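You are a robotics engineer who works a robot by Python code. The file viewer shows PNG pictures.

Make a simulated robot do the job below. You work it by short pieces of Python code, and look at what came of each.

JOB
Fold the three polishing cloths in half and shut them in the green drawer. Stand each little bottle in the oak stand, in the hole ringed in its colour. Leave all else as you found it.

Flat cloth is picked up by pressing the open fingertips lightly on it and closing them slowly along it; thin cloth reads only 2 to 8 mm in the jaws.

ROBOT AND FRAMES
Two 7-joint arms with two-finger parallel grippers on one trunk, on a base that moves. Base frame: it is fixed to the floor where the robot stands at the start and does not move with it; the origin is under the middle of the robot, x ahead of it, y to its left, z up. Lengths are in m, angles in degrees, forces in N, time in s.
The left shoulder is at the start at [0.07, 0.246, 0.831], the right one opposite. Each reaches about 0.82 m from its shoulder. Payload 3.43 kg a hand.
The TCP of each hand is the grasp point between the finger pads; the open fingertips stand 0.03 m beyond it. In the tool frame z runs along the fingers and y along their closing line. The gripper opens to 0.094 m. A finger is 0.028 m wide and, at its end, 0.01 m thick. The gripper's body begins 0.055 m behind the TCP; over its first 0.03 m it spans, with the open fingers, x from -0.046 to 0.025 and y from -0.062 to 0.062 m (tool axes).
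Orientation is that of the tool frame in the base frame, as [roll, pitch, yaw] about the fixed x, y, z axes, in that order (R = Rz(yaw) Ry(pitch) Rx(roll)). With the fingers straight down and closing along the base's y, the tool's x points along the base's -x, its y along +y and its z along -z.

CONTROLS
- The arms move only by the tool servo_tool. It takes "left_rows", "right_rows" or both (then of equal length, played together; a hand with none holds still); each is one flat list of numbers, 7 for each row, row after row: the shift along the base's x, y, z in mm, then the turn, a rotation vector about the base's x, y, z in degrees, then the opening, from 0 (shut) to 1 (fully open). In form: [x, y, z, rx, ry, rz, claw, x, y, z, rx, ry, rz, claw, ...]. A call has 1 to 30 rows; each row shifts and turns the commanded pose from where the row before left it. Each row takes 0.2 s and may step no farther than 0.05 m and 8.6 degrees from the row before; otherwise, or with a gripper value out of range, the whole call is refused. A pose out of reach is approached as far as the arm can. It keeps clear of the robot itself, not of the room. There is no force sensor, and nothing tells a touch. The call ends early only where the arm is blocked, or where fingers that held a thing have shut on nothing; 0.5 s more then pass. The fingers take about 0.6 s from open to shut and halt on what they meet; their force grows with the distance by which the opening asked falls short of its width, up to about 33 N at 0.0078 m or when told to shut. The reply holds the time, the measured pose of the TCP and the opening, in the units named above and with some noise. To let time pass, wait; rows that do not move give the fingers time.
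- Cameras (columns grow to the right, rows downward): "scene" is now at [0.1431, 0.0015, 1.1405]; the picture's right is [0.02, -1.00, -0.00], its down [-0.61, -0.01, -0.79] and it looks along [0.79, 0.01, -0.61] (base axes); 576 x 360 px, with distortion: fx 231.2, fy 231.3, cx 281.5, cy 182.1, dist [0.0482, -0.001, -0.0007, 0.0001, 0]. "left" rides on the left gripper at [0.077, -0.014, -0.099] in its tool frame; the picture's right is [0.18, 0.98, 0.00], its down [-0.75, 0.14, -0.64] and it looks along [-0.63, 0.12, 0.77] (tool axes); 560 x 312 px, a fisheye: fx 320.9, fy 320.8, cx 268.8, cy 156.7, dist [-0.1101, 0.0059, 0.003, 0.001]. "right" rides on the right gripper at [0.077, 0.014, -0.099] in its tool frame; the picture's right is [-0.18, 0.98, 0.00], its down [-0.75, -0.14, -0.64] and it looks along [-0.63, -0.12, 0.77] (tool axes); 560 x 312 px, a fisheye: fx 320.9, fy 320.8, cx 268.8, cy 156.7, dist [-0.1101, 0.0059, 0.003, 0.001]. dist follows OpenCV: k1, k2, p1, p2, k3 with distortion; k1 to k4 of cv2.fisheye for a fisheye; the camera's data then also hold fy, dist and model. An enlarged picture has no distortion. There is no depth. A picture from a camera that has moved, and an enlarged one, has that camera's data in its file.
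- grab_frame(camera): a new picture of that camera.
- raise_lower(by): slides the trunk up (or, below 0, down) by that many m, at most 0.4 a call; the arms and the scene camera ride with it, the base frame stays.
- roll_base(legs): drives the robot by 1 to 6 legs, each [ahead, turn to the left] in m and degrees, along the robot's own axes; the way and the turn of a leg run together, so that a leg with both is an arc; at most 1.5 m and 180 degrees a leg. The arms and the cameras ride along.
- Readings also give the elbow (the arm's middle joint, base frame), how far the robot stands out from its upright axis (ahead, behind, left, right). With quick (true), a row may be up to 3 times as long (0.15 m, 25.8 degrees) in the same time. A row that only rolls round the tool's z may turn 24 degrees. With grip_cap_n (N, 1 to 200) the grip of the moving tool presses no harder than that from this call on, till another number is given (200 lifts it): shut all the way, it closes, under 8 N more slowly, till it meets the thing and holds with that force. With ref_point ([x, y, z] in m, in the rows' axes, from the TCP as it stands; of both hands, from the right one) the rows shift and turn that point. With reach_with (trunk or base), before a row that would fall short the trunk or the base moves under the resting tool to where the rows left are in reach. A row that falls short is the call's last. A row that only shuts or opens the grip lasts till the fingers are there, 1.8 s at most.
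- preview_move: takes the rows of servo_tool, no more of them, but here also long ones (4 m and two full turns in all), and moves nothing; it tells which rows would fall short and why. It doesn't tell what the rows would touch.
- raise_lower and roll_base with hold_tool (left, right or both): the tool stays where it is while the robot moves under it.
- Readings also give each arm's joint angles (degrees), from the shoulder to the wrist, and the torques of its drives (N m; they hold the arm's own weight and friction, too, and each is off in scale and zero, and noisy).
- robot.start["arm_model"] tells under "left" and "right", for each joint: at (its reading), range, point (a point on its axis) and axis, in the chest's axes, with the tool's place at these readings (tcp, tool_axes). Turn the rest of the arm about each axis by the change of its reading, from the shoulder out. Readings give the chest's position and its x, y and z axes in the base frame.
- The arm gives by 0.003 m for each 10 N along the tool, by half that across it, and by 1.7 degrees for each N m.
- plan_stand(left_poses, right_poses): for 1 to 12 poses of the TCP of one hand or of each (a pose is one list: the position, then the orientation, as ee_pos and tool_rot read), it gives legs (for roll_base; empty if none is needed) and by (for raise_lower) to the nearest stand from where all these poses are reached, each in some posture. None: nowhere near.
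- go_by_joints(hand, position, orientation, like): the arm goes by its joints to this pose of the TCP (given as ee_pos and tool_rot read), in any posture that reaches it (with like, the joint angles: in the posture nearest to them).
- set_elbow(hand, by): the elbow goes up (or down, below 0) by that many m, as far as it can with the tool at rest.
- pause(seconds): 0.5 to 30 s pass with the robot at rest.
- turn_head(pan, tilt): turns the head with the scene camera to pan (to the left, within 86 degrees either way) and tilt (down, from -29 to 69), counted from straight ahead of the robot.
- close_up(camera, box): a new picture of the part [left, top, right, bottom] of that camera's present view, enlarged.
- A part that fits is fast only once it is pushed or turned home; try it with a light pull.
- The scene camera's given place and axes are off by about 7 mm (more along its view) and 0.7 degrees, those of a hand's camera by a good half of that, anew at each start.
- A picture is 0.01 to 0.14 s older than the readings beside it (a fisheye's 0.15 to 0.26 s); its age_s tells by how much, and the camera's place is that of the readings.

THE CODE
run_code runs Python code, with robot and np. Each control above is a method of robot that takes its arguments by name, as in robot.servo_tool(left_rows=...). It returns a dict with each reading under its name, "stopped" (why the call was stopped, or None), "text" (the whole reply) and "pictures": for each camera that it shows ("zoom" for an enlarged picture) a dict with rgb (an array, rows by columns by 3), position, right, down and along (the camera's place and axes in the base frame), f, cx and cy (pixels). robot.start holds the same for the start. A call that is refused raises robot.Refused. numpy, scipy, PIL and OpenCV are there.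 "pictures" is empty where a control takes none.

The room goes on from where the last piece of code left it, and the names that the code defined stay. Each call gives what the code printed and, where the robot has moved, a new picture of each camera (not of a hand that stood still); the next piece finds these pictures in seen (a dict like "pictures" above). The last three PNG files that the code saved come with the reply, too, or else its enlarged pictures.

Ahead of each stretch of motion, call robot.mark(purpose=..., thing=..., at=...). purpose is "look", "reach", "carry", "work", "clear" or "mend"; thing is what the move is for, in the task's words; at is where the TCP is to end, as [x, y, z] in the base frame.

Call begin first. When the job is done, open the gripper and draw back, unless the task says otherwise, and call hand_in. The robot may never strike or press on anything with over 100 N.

Request:
begin()

```text
The code runs in /workdir/runs/start0.
time_s: 0.0
left_ee_pos: [0.5735, 0.1301, 0.9547]
left_tool_rot: [-180.0, 0.0, 180.0]
left_width: 0.094
left_joint angles: [143.7, -5.0, 17.1, 41.8, 39.3, -127.7, 61.0]
left_joint torques: [12.48, 2.48, 0.81, -5.91, 0.07, -0.05, -0.09]
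left_elbow: [0.263, 0.213, 1.046]
right_ee_pos: [0.3569, -0.229, 0.9355]
right_tool_rot: [-179.9, 0.1, -179.9]
right_width: 0.094
right_joint angles: [154.5, 55.2, 68.2, 109.2, 8.7, -140.7, 109.0]
right_joint torques: [9.46, -5.19, 6.31, -4.68, 0.05, 0.13, 0.01]
right_elbow: [0.161, -0.468, 0.996]
trunk travel left (down, up): [-0.411, 0.429]
robot x, y, heading: [0.0009, 0.0006, 0.1]
stands out: [0.63, 0.27, 0.31, 0.54]
chest position: [0.0001, -0.0001, 0.831]
chest axes: [[1.0, 0.0, -0.0001], [0.0, 1.0, 0.0001], [0.0001, -0.0001, 1.0]]
head pan, tilt: [0.9, 37.6]
at 0 s; pictures: scene, right, left
```

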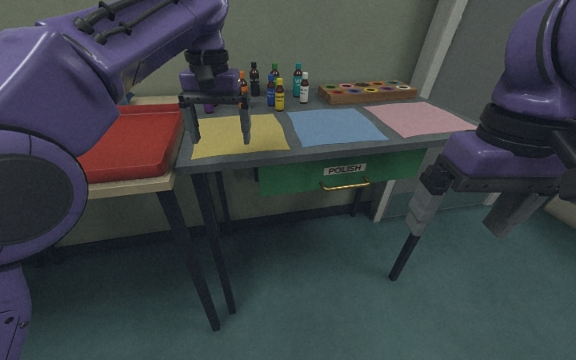

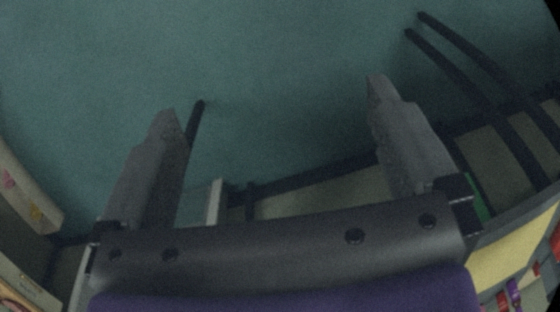

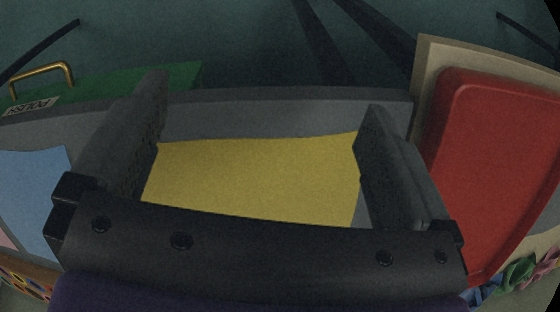

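```python
import json
from PIL import Image
s=robot.start
print({k:(v if k not in('pictures',) else None) for k,v in s.items() if k not in ('text','arm_model')})
print(s['arm_model'])
for k,p in s['pictures'].items(): print(k,{a:b for a,b in p.items() if a!='rgb'})
def save(p,n,scale=1):
    im=Image.fromarray(np.asarray(p['rgb']).astype(np.uint8))
    if scale!=1: im=im.resize((int(im.width*scale),int(im.height*scale)),Image.LANCZOS)
    im.save(n)
z1=robot.close_up(camera='scene',box=[190,45,330,130])
z2=robot.close_up(camera='scene',box=[305,60,435,130])
z3=robot.close_up(camera='scene',box=[170,70,490,230])
for i,z in enumerate([z1,z2,z3]):
    p=z['pictures']['zoom']; print({a:b for a,b in p.items() if a!='rgb'},p['rgb'].shape)
    save(p,f'z{i}.png')
```

```text
{'stopped': None, 'time_s': 0.0, 'left_ee_pos': [0.5735, 0.1301, 0.9547], 'left_tool_rot': [-180.0, 0.0, 180.0], 'left_width': 0.094, 'left_joint angles': [143.7, -5.0, 17.1, 41.8, 39.3, -127.7, 61.0], 'left_joint torques': [12.48, 2.48, 0.81, -5.91, 0.07, -0.05, -0.09], 'left_elbow': [0.263, 0.213, 1.046], 'right_ee_pos': [0.3569, -0.229, 0.9355], 'right_tool_rot': [-179.9, 0.1, -179.9], 'right_width': 0.094, 'right_joint angles': [154.5, 55.2, 68.2, 109.2, 8.7, -140.7, 109.0], 'right_joint torques': [9.46, -5.19, 6.31, -4.68, 0.05, 0.13, 0.01], 'right_elbow': [0.161, -0.468, 0.996], 'trunk travel left (down, up)': [-0.411, 0.429], 'robot x, y, heading': [0.0009, 0.0006, 0.1], 'stands out': [0.63, 0.27, 0.31, 0.54], 'chest position': [0.0001, -0.0001, 0.831], 'chest axes': [[1.0, 0.0, -0.0001], [0.0, 1.0, 0.0001], [0.0001, -0.0001, 1.0]], 'head pan, tilt': [0.9, 37.6], 'pictures': None}
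{'left': {'at': [143.73, -4.97, 17.1, 41.78, 39.25, -127.67, 60.95], 'range': [[-66.0, 170.0], [-23.0, 147.0], [-147.0, 147.0], [2.0, 144.0], [-164.0, 164.0], [-164.0, 164.0], [-172.0, 172.0]], 'point': [[0.0699, 0.1771, 0.0001], [0.0699, 0.2464, 0.0001], [0.1211, 0.2388, 0.0698], [0.2629, 0.2126, 0.2153], [0.3588, 0.1896, 0.2664], [0.5732, 0.1305, 0.3139], [0.5732, 0.1305, 0.2589]], 'axis': [[0.0, -1.0, 0.0001], [-0.8063, 0.0001, 0.5915], [-0.5892, 0.0865, -0.8033], [0.286, 0.9522, -0.1073], [-0.9429, 0.2597, -0.2087], [-0.757, -0.4205, 0.5001], [-0.0004, 0.0007, 1.0]], 'slides': [False, False, False, False, False, False, False], 'tcp': [0.5733, 0.1304, 0.1239], 'tool_axes': [[-1.0, -0.0005, -0.0004], [-0.0005, 1.0, -0.0007], [0.0004, -0.0007, -1.0]]}, 'right': {'at': [154.54, 55.24, 68.17, 109.22, 8.72, -140.67, 109.01], 'range': [[-66.0, 170.0], [-23.0, 147.0], [-147.0, 147.0], [2.0, 144.0], [-164.0, 164.0], [-164.0, 164.0], [-172.0, 172.0]], 'point': [[0.0699, -0.177, 0.0001], [0.0699, -0.2462, 0.0001], [0.0912, -0.3176, 0.0448], [0.1605, -0.4684, 0.1649], [0.2323, -0.4038, 0.2197], [0.3564, -0.2286, 0.2948], [0.3565, -0.2286, 0.2398]], 'axis': [[0.0, -1.0, 0.0001], [0.903, 0.0, -0.4297], [0.245, -0.8215, 0.5149], [-0.707, 0.2121, 0.6747], [0.5458, 0.7703, 0.3298], [0.8191, 0.2827, -0.4992], [0.0016, -0.0012, -1.0]], 'slides': [False, False, False, False, False, False, False], 'tcp': [0.3567, -0.2288, 0.1048], 'tool_axes': [[-1.0, -0.0014, -0.0016], [-0.0014, 1.0, -0.0012], [0.0016, -0.0012, -1.0]]}}
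scene {'position': array([0.1431, 0.0015, 1.1405]), 'right': array([ 1.660e-02, -9.999e-01, -1.000e-04]), 'down': array([-0.6099, -0.01  , -0.7924]), 'along': array([ 0.7923,  0.0132, -0.61  ]), 'f': 231.2, 'cx': 281.5, 'cy': 182.1, 'fy': 231.3, 'dist': array([ 0.0482, -0.001 , -0.0007,  0.0001,  0.    ]), 'model': 'radial', 'age_s': 0.055}
right {'position': array([ 0.2798, -0.2146,  1.0344]), 'right': array([1.832e-01, 9.831e-01, 4.000e-04]), 'down': array([ 0.7524, -0.1405,  0.6436]), 'along': array([ 0.6328, -0.1176, -0.7654]), 'f': 320.9, 'cx': 268.8, 'cy': 156.7, 'fy': 320.8, 'dist': array([-0.1101,  0.0059,  0.003 ,  0.001 ]), 'model': 'fisheye', 'age_s': 0.233}
left {'position': array([0.497 , 0.1163, 1.0551]), 'right': array([-1.841e-01,  9.829e-01,  4.000e-04]), 'down': array([0.753 , 0.1407, 0.6428]), 'along': array([ 0.6317,  0.1187, -0.7661]), 'f': 320.9, 'cx': 268.8, 'cy': 156.7, 'fy': 320.8, 'dist': array([-0.1101,  0.0059,  0.003 ,  0.001 ]), 'model': 'fisheye', 'age_s': 0.213}
{'position': array([0.1431, 0.0015, 1.1405]), 'right': array([ 1.660e-02, -9.999e-01, -1.000e-04]), 'down': array([-0.6099, -0.01  , -0.7924]), 'along': array([ 0.7923,  0.0132, -0.61  ]), 'f': 959.3, 'cx': 375.8, 'cy': 565.2, 'age_s': 0.055} (358, 576, 3)
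{'position': array([0.1431, 0.0015, 1.1405]), 'right': array([ 1.660e-02, -9.999e-01, -1.000e-04]), 'down': array([-0.6099, -0.01  , -0.7924]), 'along': array([ 0.7923,  0.0132, -0.61  ]), 'f': 1049.8, 'cx': -105.3, 'cy': 567.6, 'age_s': 0.055} (358, 576, 3)
{'position': array([0.1431, 0.0015, 1.1405]), 'right': array([ 1.660e-02, -9.999e-01, -1.000e-04]), 'down': array([-0.6099, -0.01  , -0.7924]), 'along': array([ 0.7923,  0.0132, -0.61  ]), 'f': 427.9, 'cx': 203.8, 'cy': 237.3, 'age_s': 0.055} (358, 576, 3)
at 0 s; pictures: z0.png, z1.png, z2.png
```

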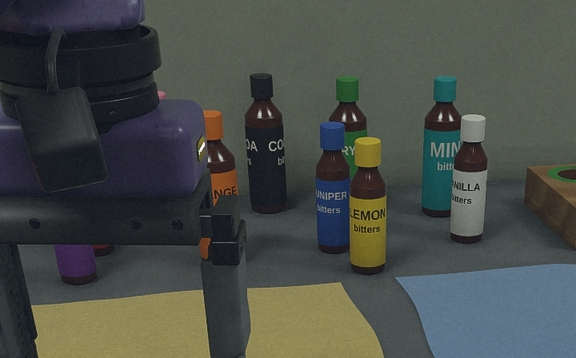

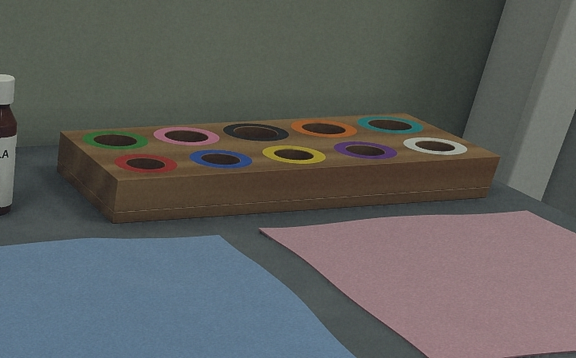

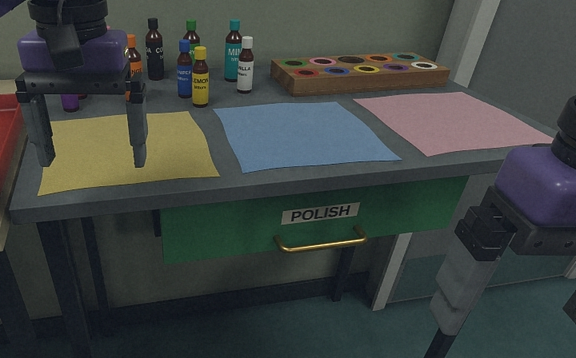

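```python
import cv2
from scipy.spatial.transform import Rotation as Rot
np.set_printoptions(precision=4,suppress=True,linewidth=150)
def camR(p): return np.array([p['right'],p['down'],p['along']],float).T
def Kof(p): return np.array([[p['f'],0,p['cx']],[0,p.get('fy',p['f']),p['cy']],[0,0,1]],float)
def ray(p,uv):
    uv=np.array(uv,float).reshape(-1,1,2); K=Kof(p)
    m=p.get('model')
    if m=='fisheye': n=cv2.fisheye.undistortPoints(uv,K,np.array(p['dist'],float))
    elif m=='radial': n=cv2.undistortPoints(uv,K,np.array(p['dist'],float))
    else: n=cv2.undistortPoints(uv,K,np.zeros(5))
    n=n.reshape(-1,2); d=np.c_[n,np.ones(len(n))]@camR(p).T
    d/=np.linalg.norm(d,axis=1)[:,None]
    return d[0] if len(d)==1 else d
def onz(p,uv,z):
    d=ray(p,uv); o=np.array(p['position'],float)
    if d.ndim==1: return o+d*(z-o[2])/d[2]
    return o+d*((z-o[2])/d[:,2])[:,None]
def proj(p,X):
    X=np.array(X,float).reshape(-1,3); c=(X-np.array(p['position']))@camR(p); K=Kof(p); m=p.get('model')
    if m=='fisheye':
        r=np.hypot(c[:,0],c[:,1]); th=np.arctan2(r,c[:,2]); k=p['dist']
        td=th*(1+k[0]*th**2+k[1]*th**4+k[2]*th**6+k[3]*th**8); s=td/np.maximum(r,1e-9)
        uv=np.c_[K[0,0]*c[:,0]*s+K[0,2],K[1,1]*c[:,1]*s+K[1,2]]
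    else:
        uv=cv2.projectPoints(c,np.zeros(3),np.zeros(3),K,np.array(p['dist'],float) if m=='radial' else np.zeros(5))[0].reshape(-1,2)
    return uv[0] if len(uv)==1 else uv
def tri(obs):
    A=np.zeros((3,3));b=np.zeros(3)
    for p,uv in obs:
        d=ray(p,uv);M=np.eye(3)-np.outer(d,d);A+=M;b+=M@np.array(p['position'])
    X=np.linalg.solve(A,b)
    return X,[float(np.linalg.norm(np.cross(X-np.array(p['position']),ray(p,uv)))) for p,uv in obs]
def zoom(cam,box,name=None,scale=1):
    p=robot.close_up(camera=cam,box=box)['pictures']['zoom']
    if name: save(p,name,scale)
    return p
S0=robot.start['pictures']['scene'];L0=robot.start['pictures']['left'];R0=robot.start['pictures']['right']
Z0=[z['pictures']['zoom'] for z in (z1,z2,z3)]
a=zoom('scene',[170,100,330,200],'a.png',2)
b=zoom('left',[0,30,230,230],'b.png',2)
c=zoom('left',[280,20,560,260],'c.png',2)
print(a['rgb'].shape,b['rgb'].shape,c['rgb'].shape)
```

```text
(358, 576, 3) (560, 560, 3) (560, 560, 3)
at 0 s; pictures: a.png, b.png, c.png
```

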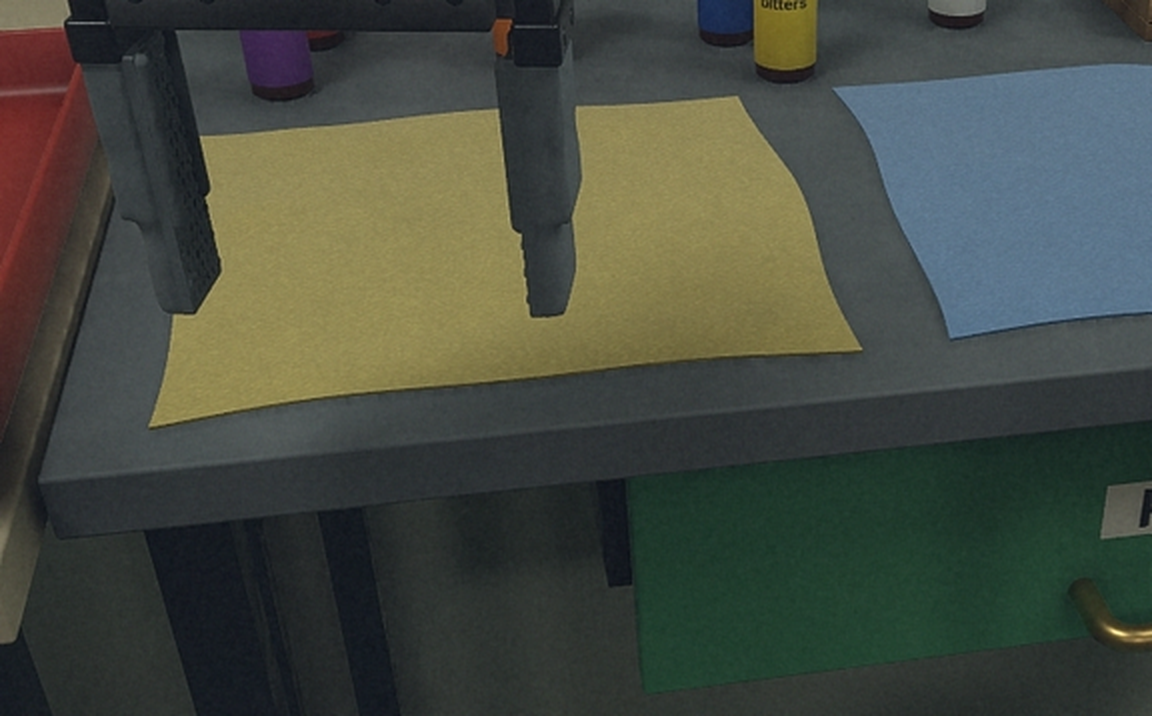

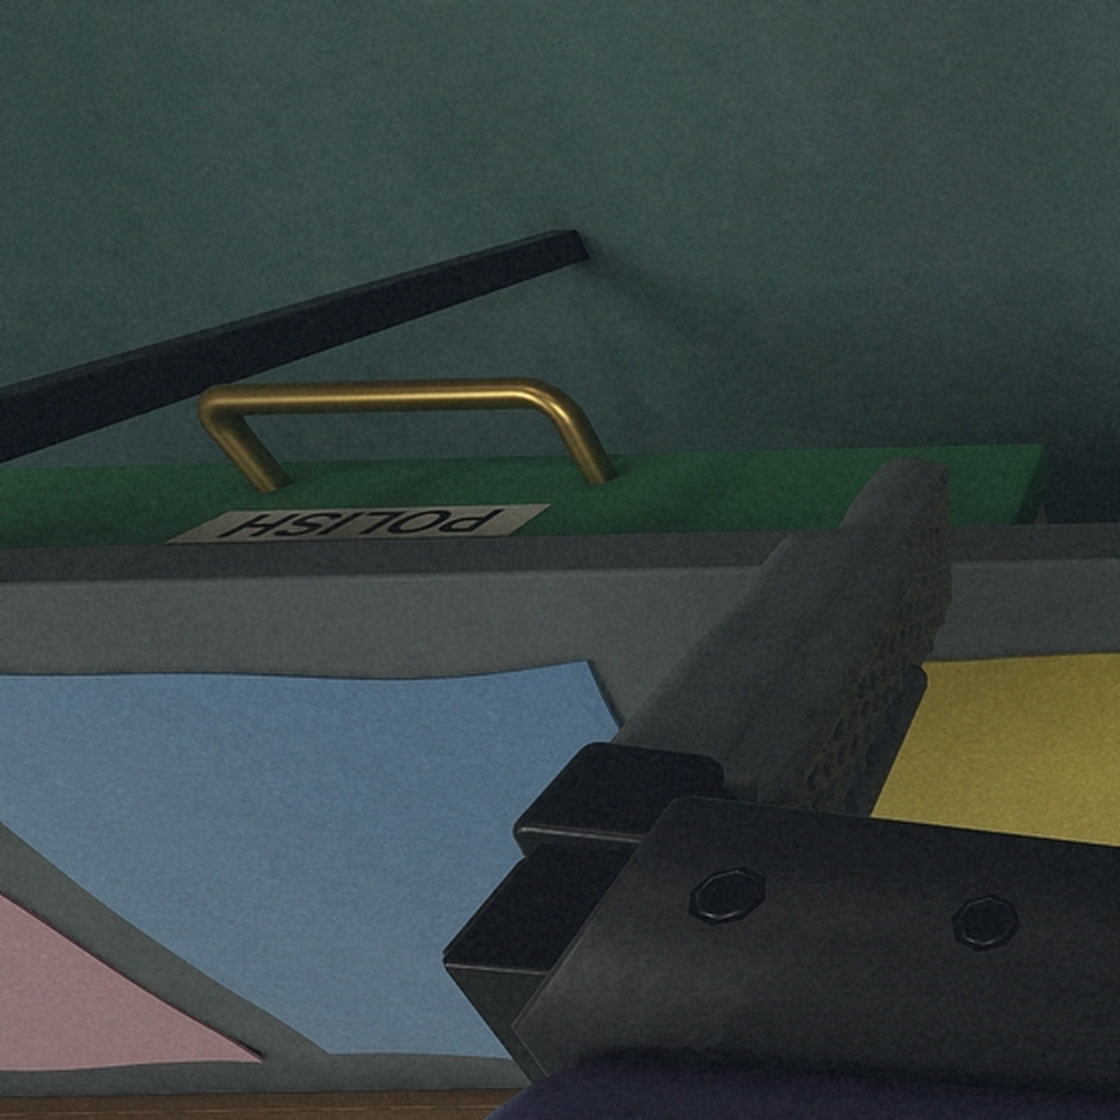

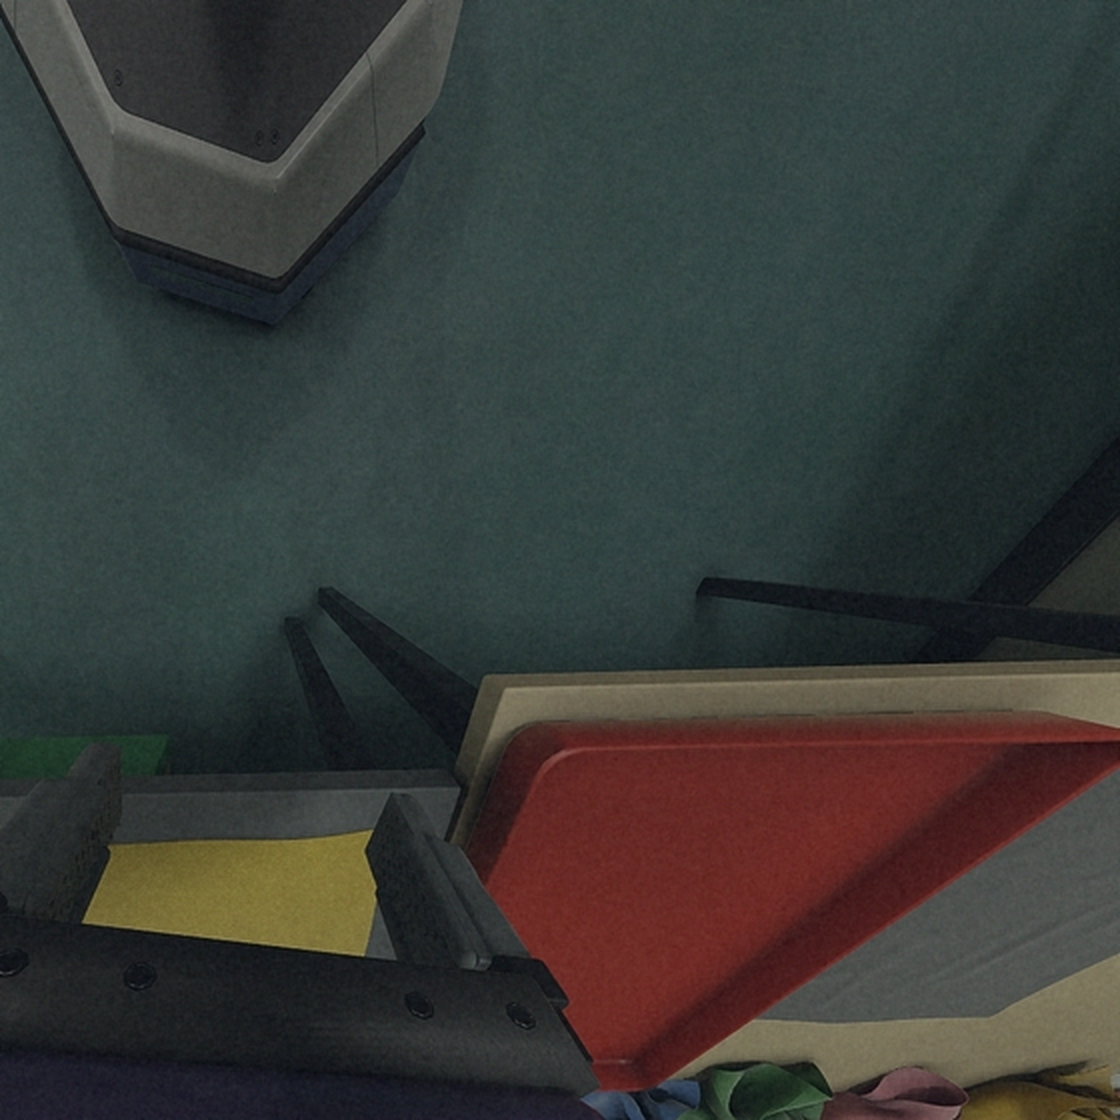

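```python
h=lambda *x: np.array(x)/2-0.25
print('blue NL',tri([(a,h(951,338)),(b,h(587,661))]))
print('table corner',tri([(a,h(40,482)),(c,h(461,789))]))
print('drawer BL',tri([(a,h(645,693)),(b,h(1040,445))]))
print('handle L',tri([(a,h(1081,588)),(b,h(603,478))]))
print('blue FR',tri([(Z0[1],(219,236)),(b,h(328,1052))]))
print('pink FL',tri([(Z0[1],(259,229)),(b,h(266,1060))]))
print('handle R',tri([(Z0[2],(360,230)),(b,h(275,485))]))
for z in (0.83,0.84,0.85):
    print(z,onz(Z0[2],[(37,192),(219,175),(189,112),(215,108),(244,171),(401,159),(353,102),(354,99),(427,154),(470,92),(10,208),(500,160)],z))
```

```text
blue NL (array([ 0.6813, -0.0479,  0.8489]), [0.0070327994715657476, 0.0070327994715658])
table corner (array([0.5972, 0.2622, 0.8329]), [0.0022143872355502867, 0.002214387235550372])
drawer BL (array([0.6544, 0.0678, 0.6958]), [0.005621329074575439, 0.005621329074575441])
handle L (array([ 0.6848, -0.1081,  0.7319]), [0.007007061830240297, 0.007007061830240248])
blue FR (array([ 0.9446, -0.2353,  0.8602]), [0.01031290048452146, 0.010312900484521477])
pink FL (array([ 0.9593, -0.2695,  0.8604]), [0.010118644983003992, 0.01011864498300419])
handle R (array([ 0.7153, -0.2497,  0.7275]), [0.008321734829215019, 0.00832173482921514])
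0.83 [[ 0.645   0.24    0.83  ]
 [ 0.6966 -0.0116  0.83  ]
 [ 0.9402  0.0432  0.83  ]
 [ 0.9618 -0.0068  0.83  ]
 [ 0.7092 -0.049   0.83  ]
 [ 0.7517 -0.2961  0.83  ]
 [ 0.999  -0.2855  0.83  ]
 [ 1.0162 -0.292   0.83  ]
 [ 0.7696 -0.3435  0.83  ]
 [ 1.0625 -0.5498  0.83  ]
 [ 0.6049  0.2623  0.83  ]
 [ 0.7509 -0.4488  0.83  ]]
0.84 [[ 0.6289  0.2323  0.84  ]
 [ 0.6787 -0.0112  0.84  ]
 [ 0.9146  0.0418  0.84  ]
 [ 0.9354 -0.0066  0.84  ]
 [ 0.691  -0.0473  0.84  ]
 [ 0.7321 -0.2865  0.84  ]
 [ 0.9714 -0.2763  0.84  ]
 [ 0.9881 -0.2825  0.84  ]
 [ 0.7494 -0.3324  0.84  ]
 [ 1.0329 -0.5321  0.84  ]
 [ 0.5901  0.2539  0.84  ]
 [ 0.7313 -0.4343  0.84  ]]
0.85 [[ 0.6127  0.2246  0.85  ]
 [ 0.6609 -0.0108  0.85  ]
 [ 0.8889  0.0405  0.85  ]
 [ 0.909  -0.0063  0.85  ]
 [ 0.6728 -0.0457  0.85  ]
 [ 0.7125 -0.277   0.85  ]
 [ 0.9439 -0.267   0.85  ]
 [ 0.96   -0.2731  0.85  ]
 [ 0.7293 -0.3213  0.85  ]
 [ 1.0033 -0.5143  0.85  ]
 [ 0.5752  0.2455  0.85  ]
 [ 0.7117 -0.4198  0.85  ]]
at 0 s; pictures: none, as the robot has not moved
```

```python
LOG=[]
def st(r):
    global CUR
    CUR=r
    print('t',r['time_s'],'stopped',r['stopped'])
    for hnd in('left','right'): print(hnd,r[hnd+'_ee_pos'],r[hnd+'_tool_rot'],r[hnd+'_width'],'q',r[hnd+'_joint angles'],'elb',r[hnd+'_elbow'])
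    print('base',r['robot x, y, heading'],'chest',r['chest position'],'head',r['head pan, tilt'])
# keep sharp views of the fingers for camera calibration
CAL0={'L':zoom('scene',[165,85,265,150]),'R':zoom('scene',[390,150,560,256]),'state':robot.start}
robot.mark(purpose='look',thing='the bench with cloths, bottles and stand',at=[0.5735,0.13,1.255])
r=robot.raise_lower(by=0.30); print(r['text']); st(r)
```

```text
time_s: 4.2
left_ee_pos: [0.5739, 0.1301, 1.254]
left_tool_rot: [-180.0, 0.0, 180.0]
left_width: 0.094
left_joint angles: [143.7, -4.9, 17.2, 41.9, 39.0, -127.5, 60.9]
left_joint torques: [12.62, 3.23, 0.24, -5.3, 0.07, -0.03, -0.07]
left_elbow: [0.263, 0.213, 1.346]
right_ee_pos: [0.3571, -0.229, 1.2351]
right_tool_rot: [-179.9, 0.1, -179.9]
right_width: 0.094
right_joint angles: [154.4, 55.3, 68.2, 109.3, 8.6, -140.6, 109.0]
right_joint torques: [10.16, -5.57, 6.31, -4.82, 0.15, -0.01, 0.05]
right_elbow: [0.161, -0.469, 1.296]
trunk travel left (down, up): [-0.711, 0.129]
robot x, y, heading: [0.0009, 0.0006, 0.1]
stands out: [0.63, 0.27, 0.31, 0.54]
chest position: [0.0002, -0.0001, 1.1312]
chest axes: [[1.0, 0.0, -0.0002], [0.0, 1.0, 0.0001], [0.0002, -0.0001, 1.0]]
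head pan, tilt: [0.9, 37.6]
t 4.2 stopped None
left [0.5739, 0.1301, 1.254] [-180.0, 0.0, 180.0] 0.094 q [143.7, -4.9, 17.2, 41.9, 39.0, -127.5, 60.9] elb [0.263, 0.213, 1.346]
right [0.3571, -0.229, 1.2351] [-179.9, 0.1, -179.9] 0.094 q [154.4, 55.3, 68.2, 109.3, 8.6, -140.6, 109.0] elb [0.161, -0.469, 1.296]
base [0.0009, 0.0006, 0.1] chest [0.0002, -0.0001, 1.1312] head [0.9, 37.6]
at 4 s; pictures: scene, right, left, 008_zoom.png, 009_zoom.png
```

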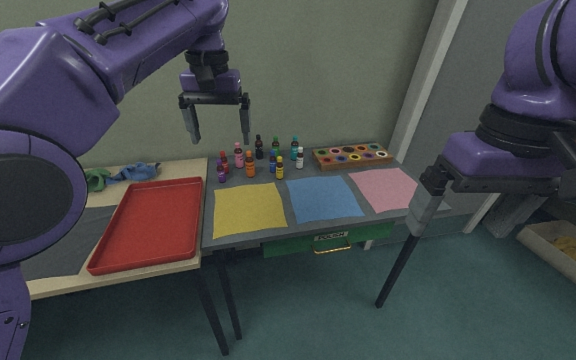

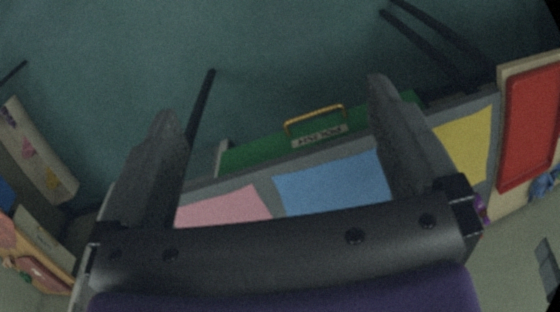

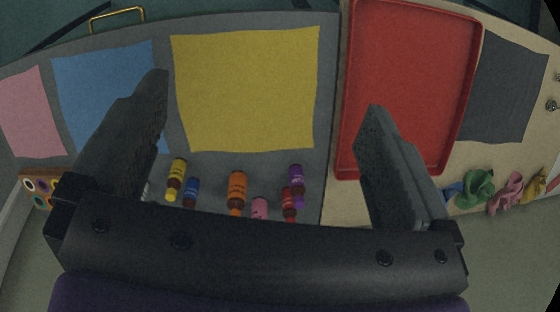

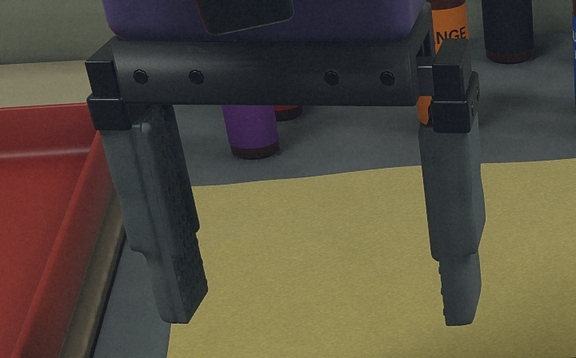

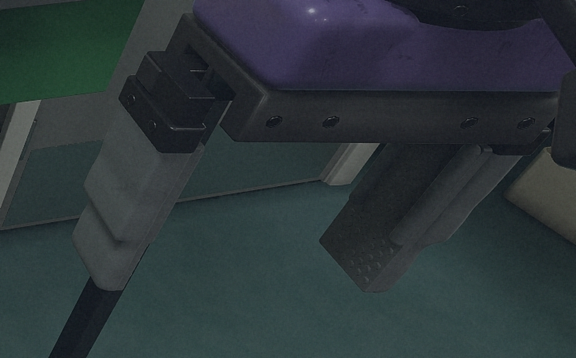

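```python
S1,L1,R1=seen['scene'],seen['left'],seen['right']; ST1=CUR
a1=zoom('scene',[195,165,325,250],'a.png',2)
b1=zoom('scene',[300,135,430,220],'b.png',2)
c1=zoom('scene',[205,125,315,195],'c.png',2)
```

```text
at 4 s; pictures: a.png, b.png, c.png
```

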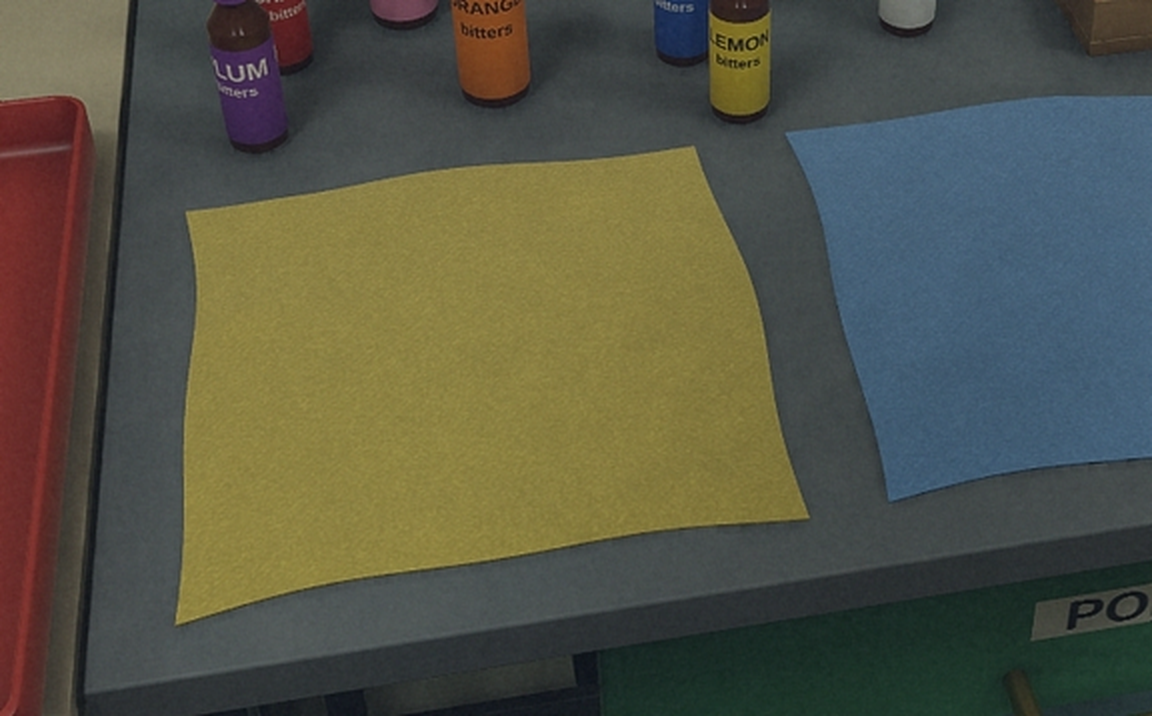

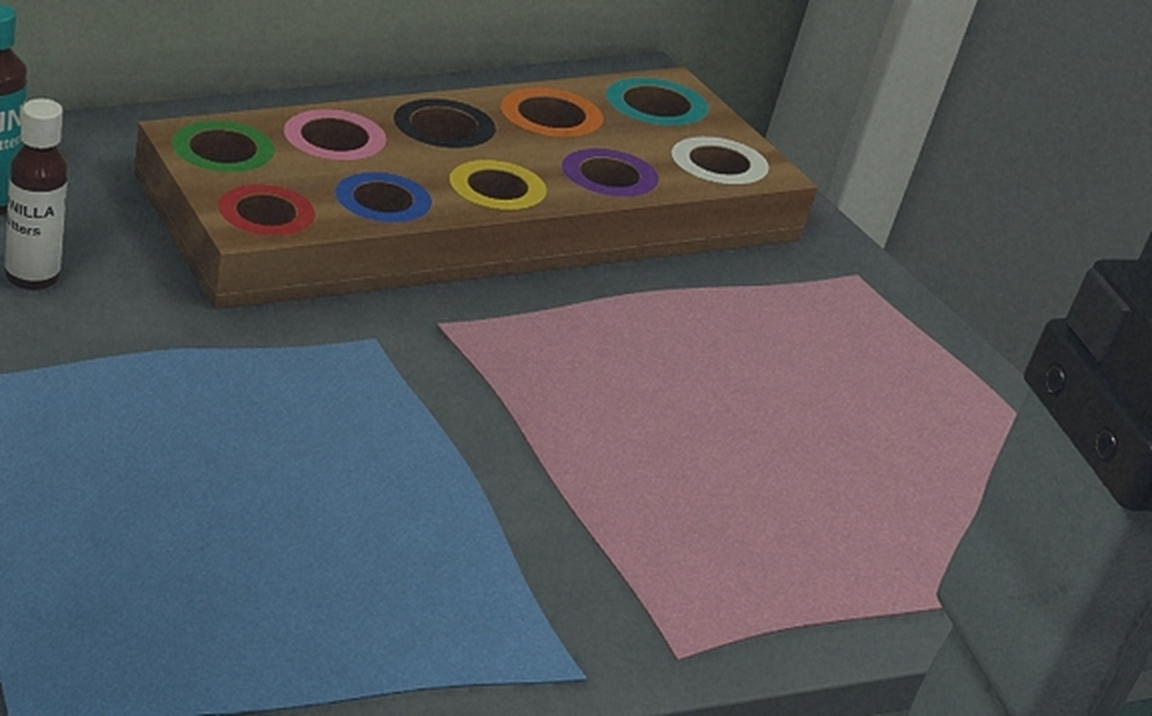

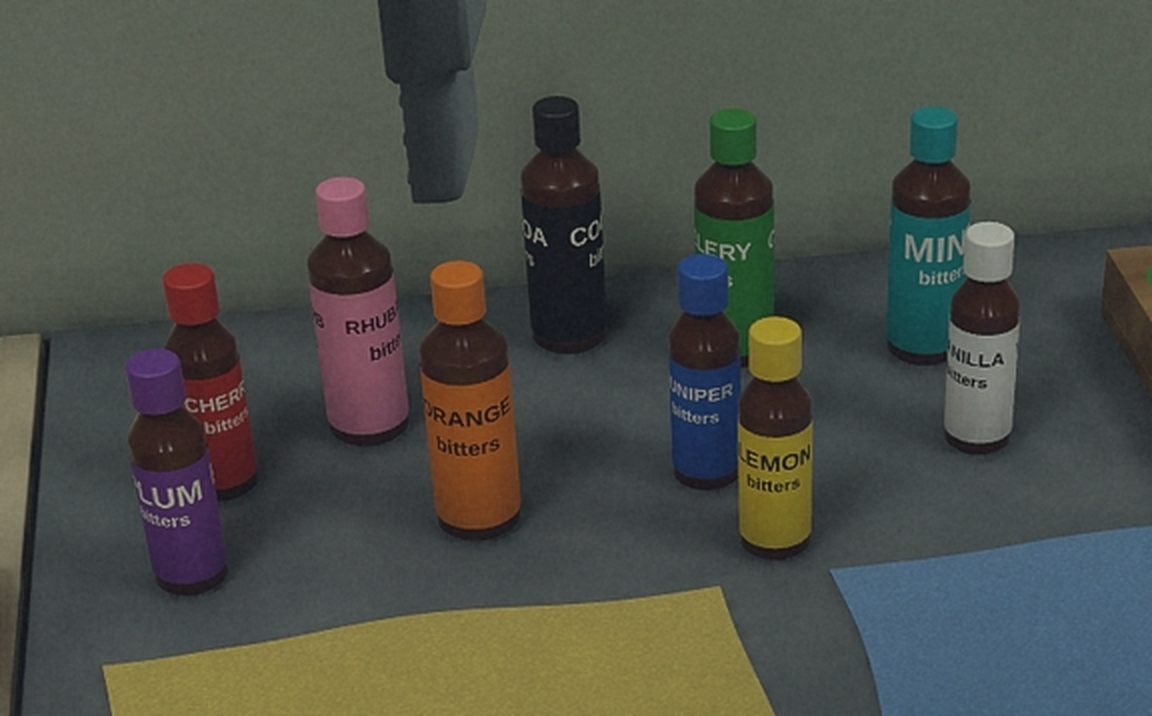

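```python
d1=zoom('left',[150,10,350,230],'a.png',2)
e1=zoom('left',[0,0,190,200],'b.png',2)
f1=zoom('scene',[245,205,415,275],'c.png',2)
```

```text
at 4 s; pictures: a.png, b.png, c.png
```

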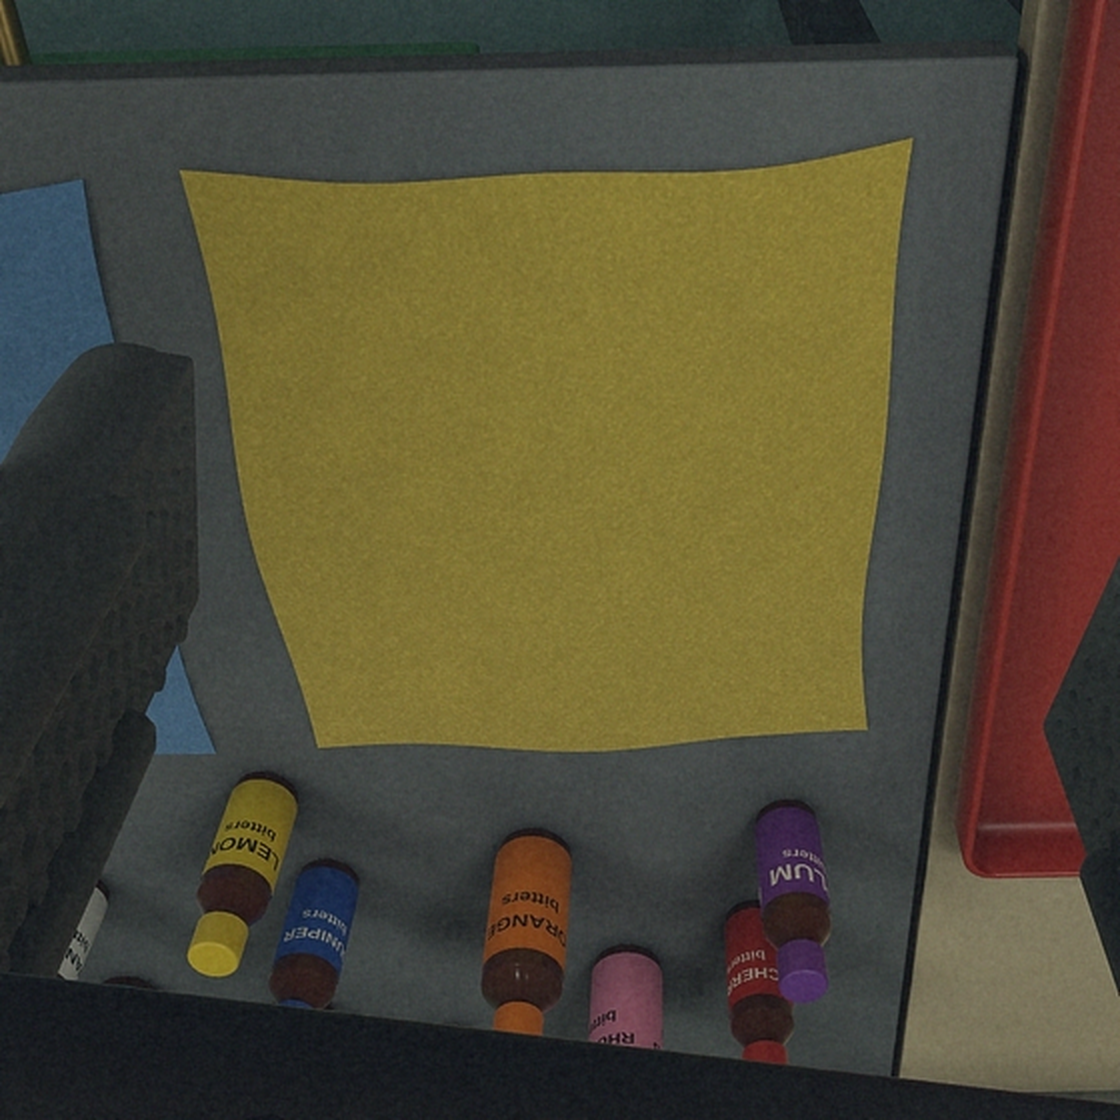

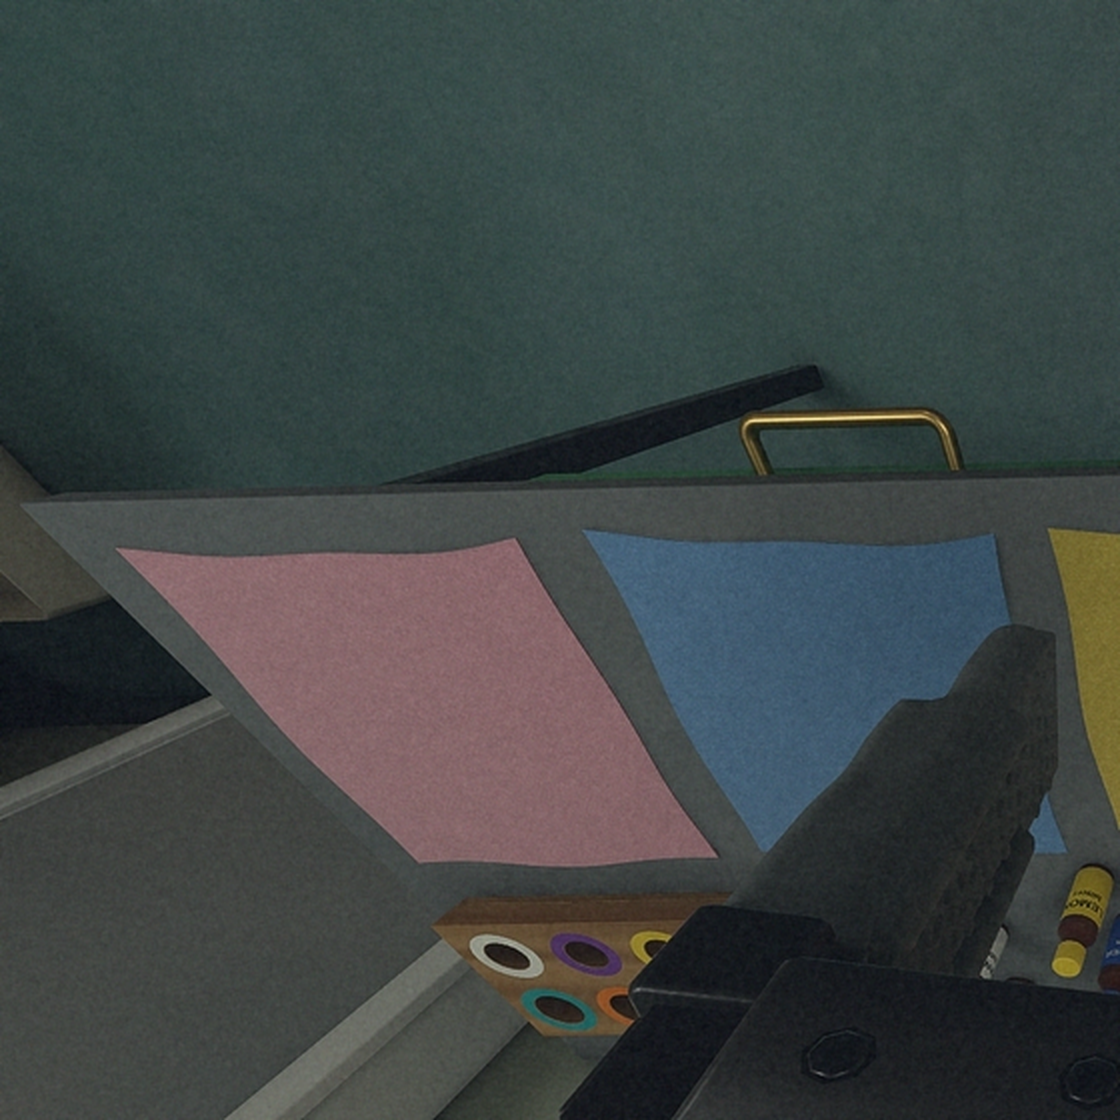

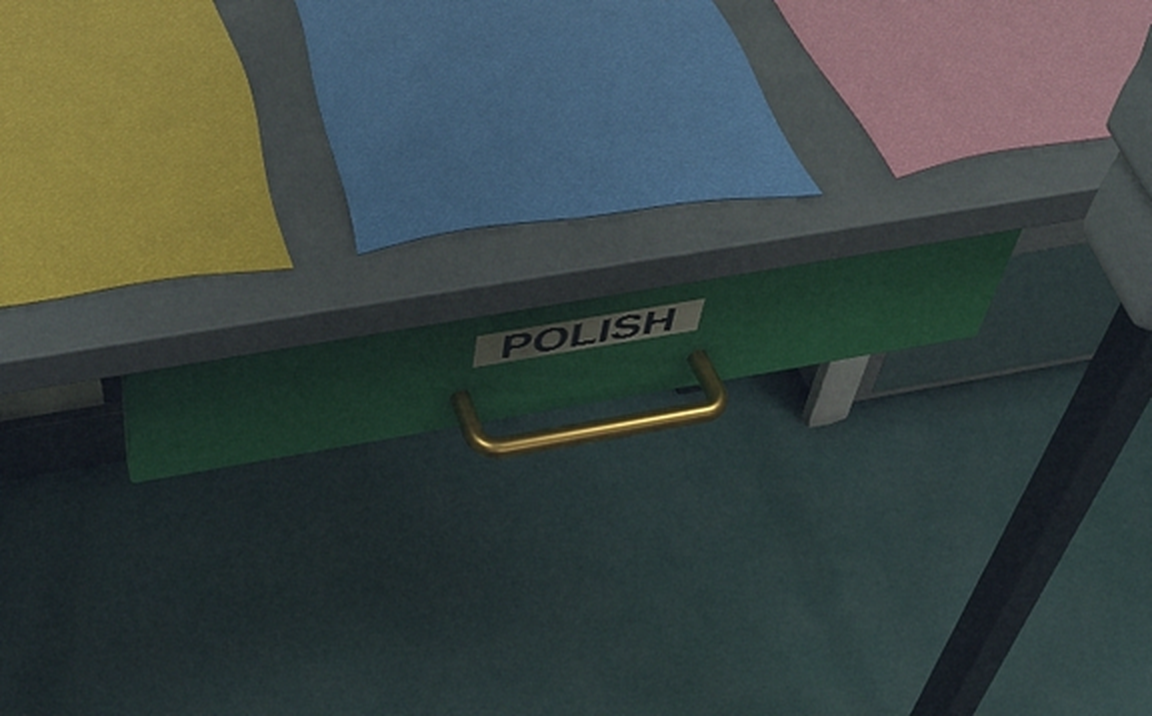

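```python
g1=zoom('left',[60,60,480,300],'a.png',2)
h1=zoom('right',[60,60,480,300],'b.png',2)
i1=zoom('right',[160,60,400,240],'c.png',2)
```

```text
at 4 s; pictures: a.png, b.png, c.png
```

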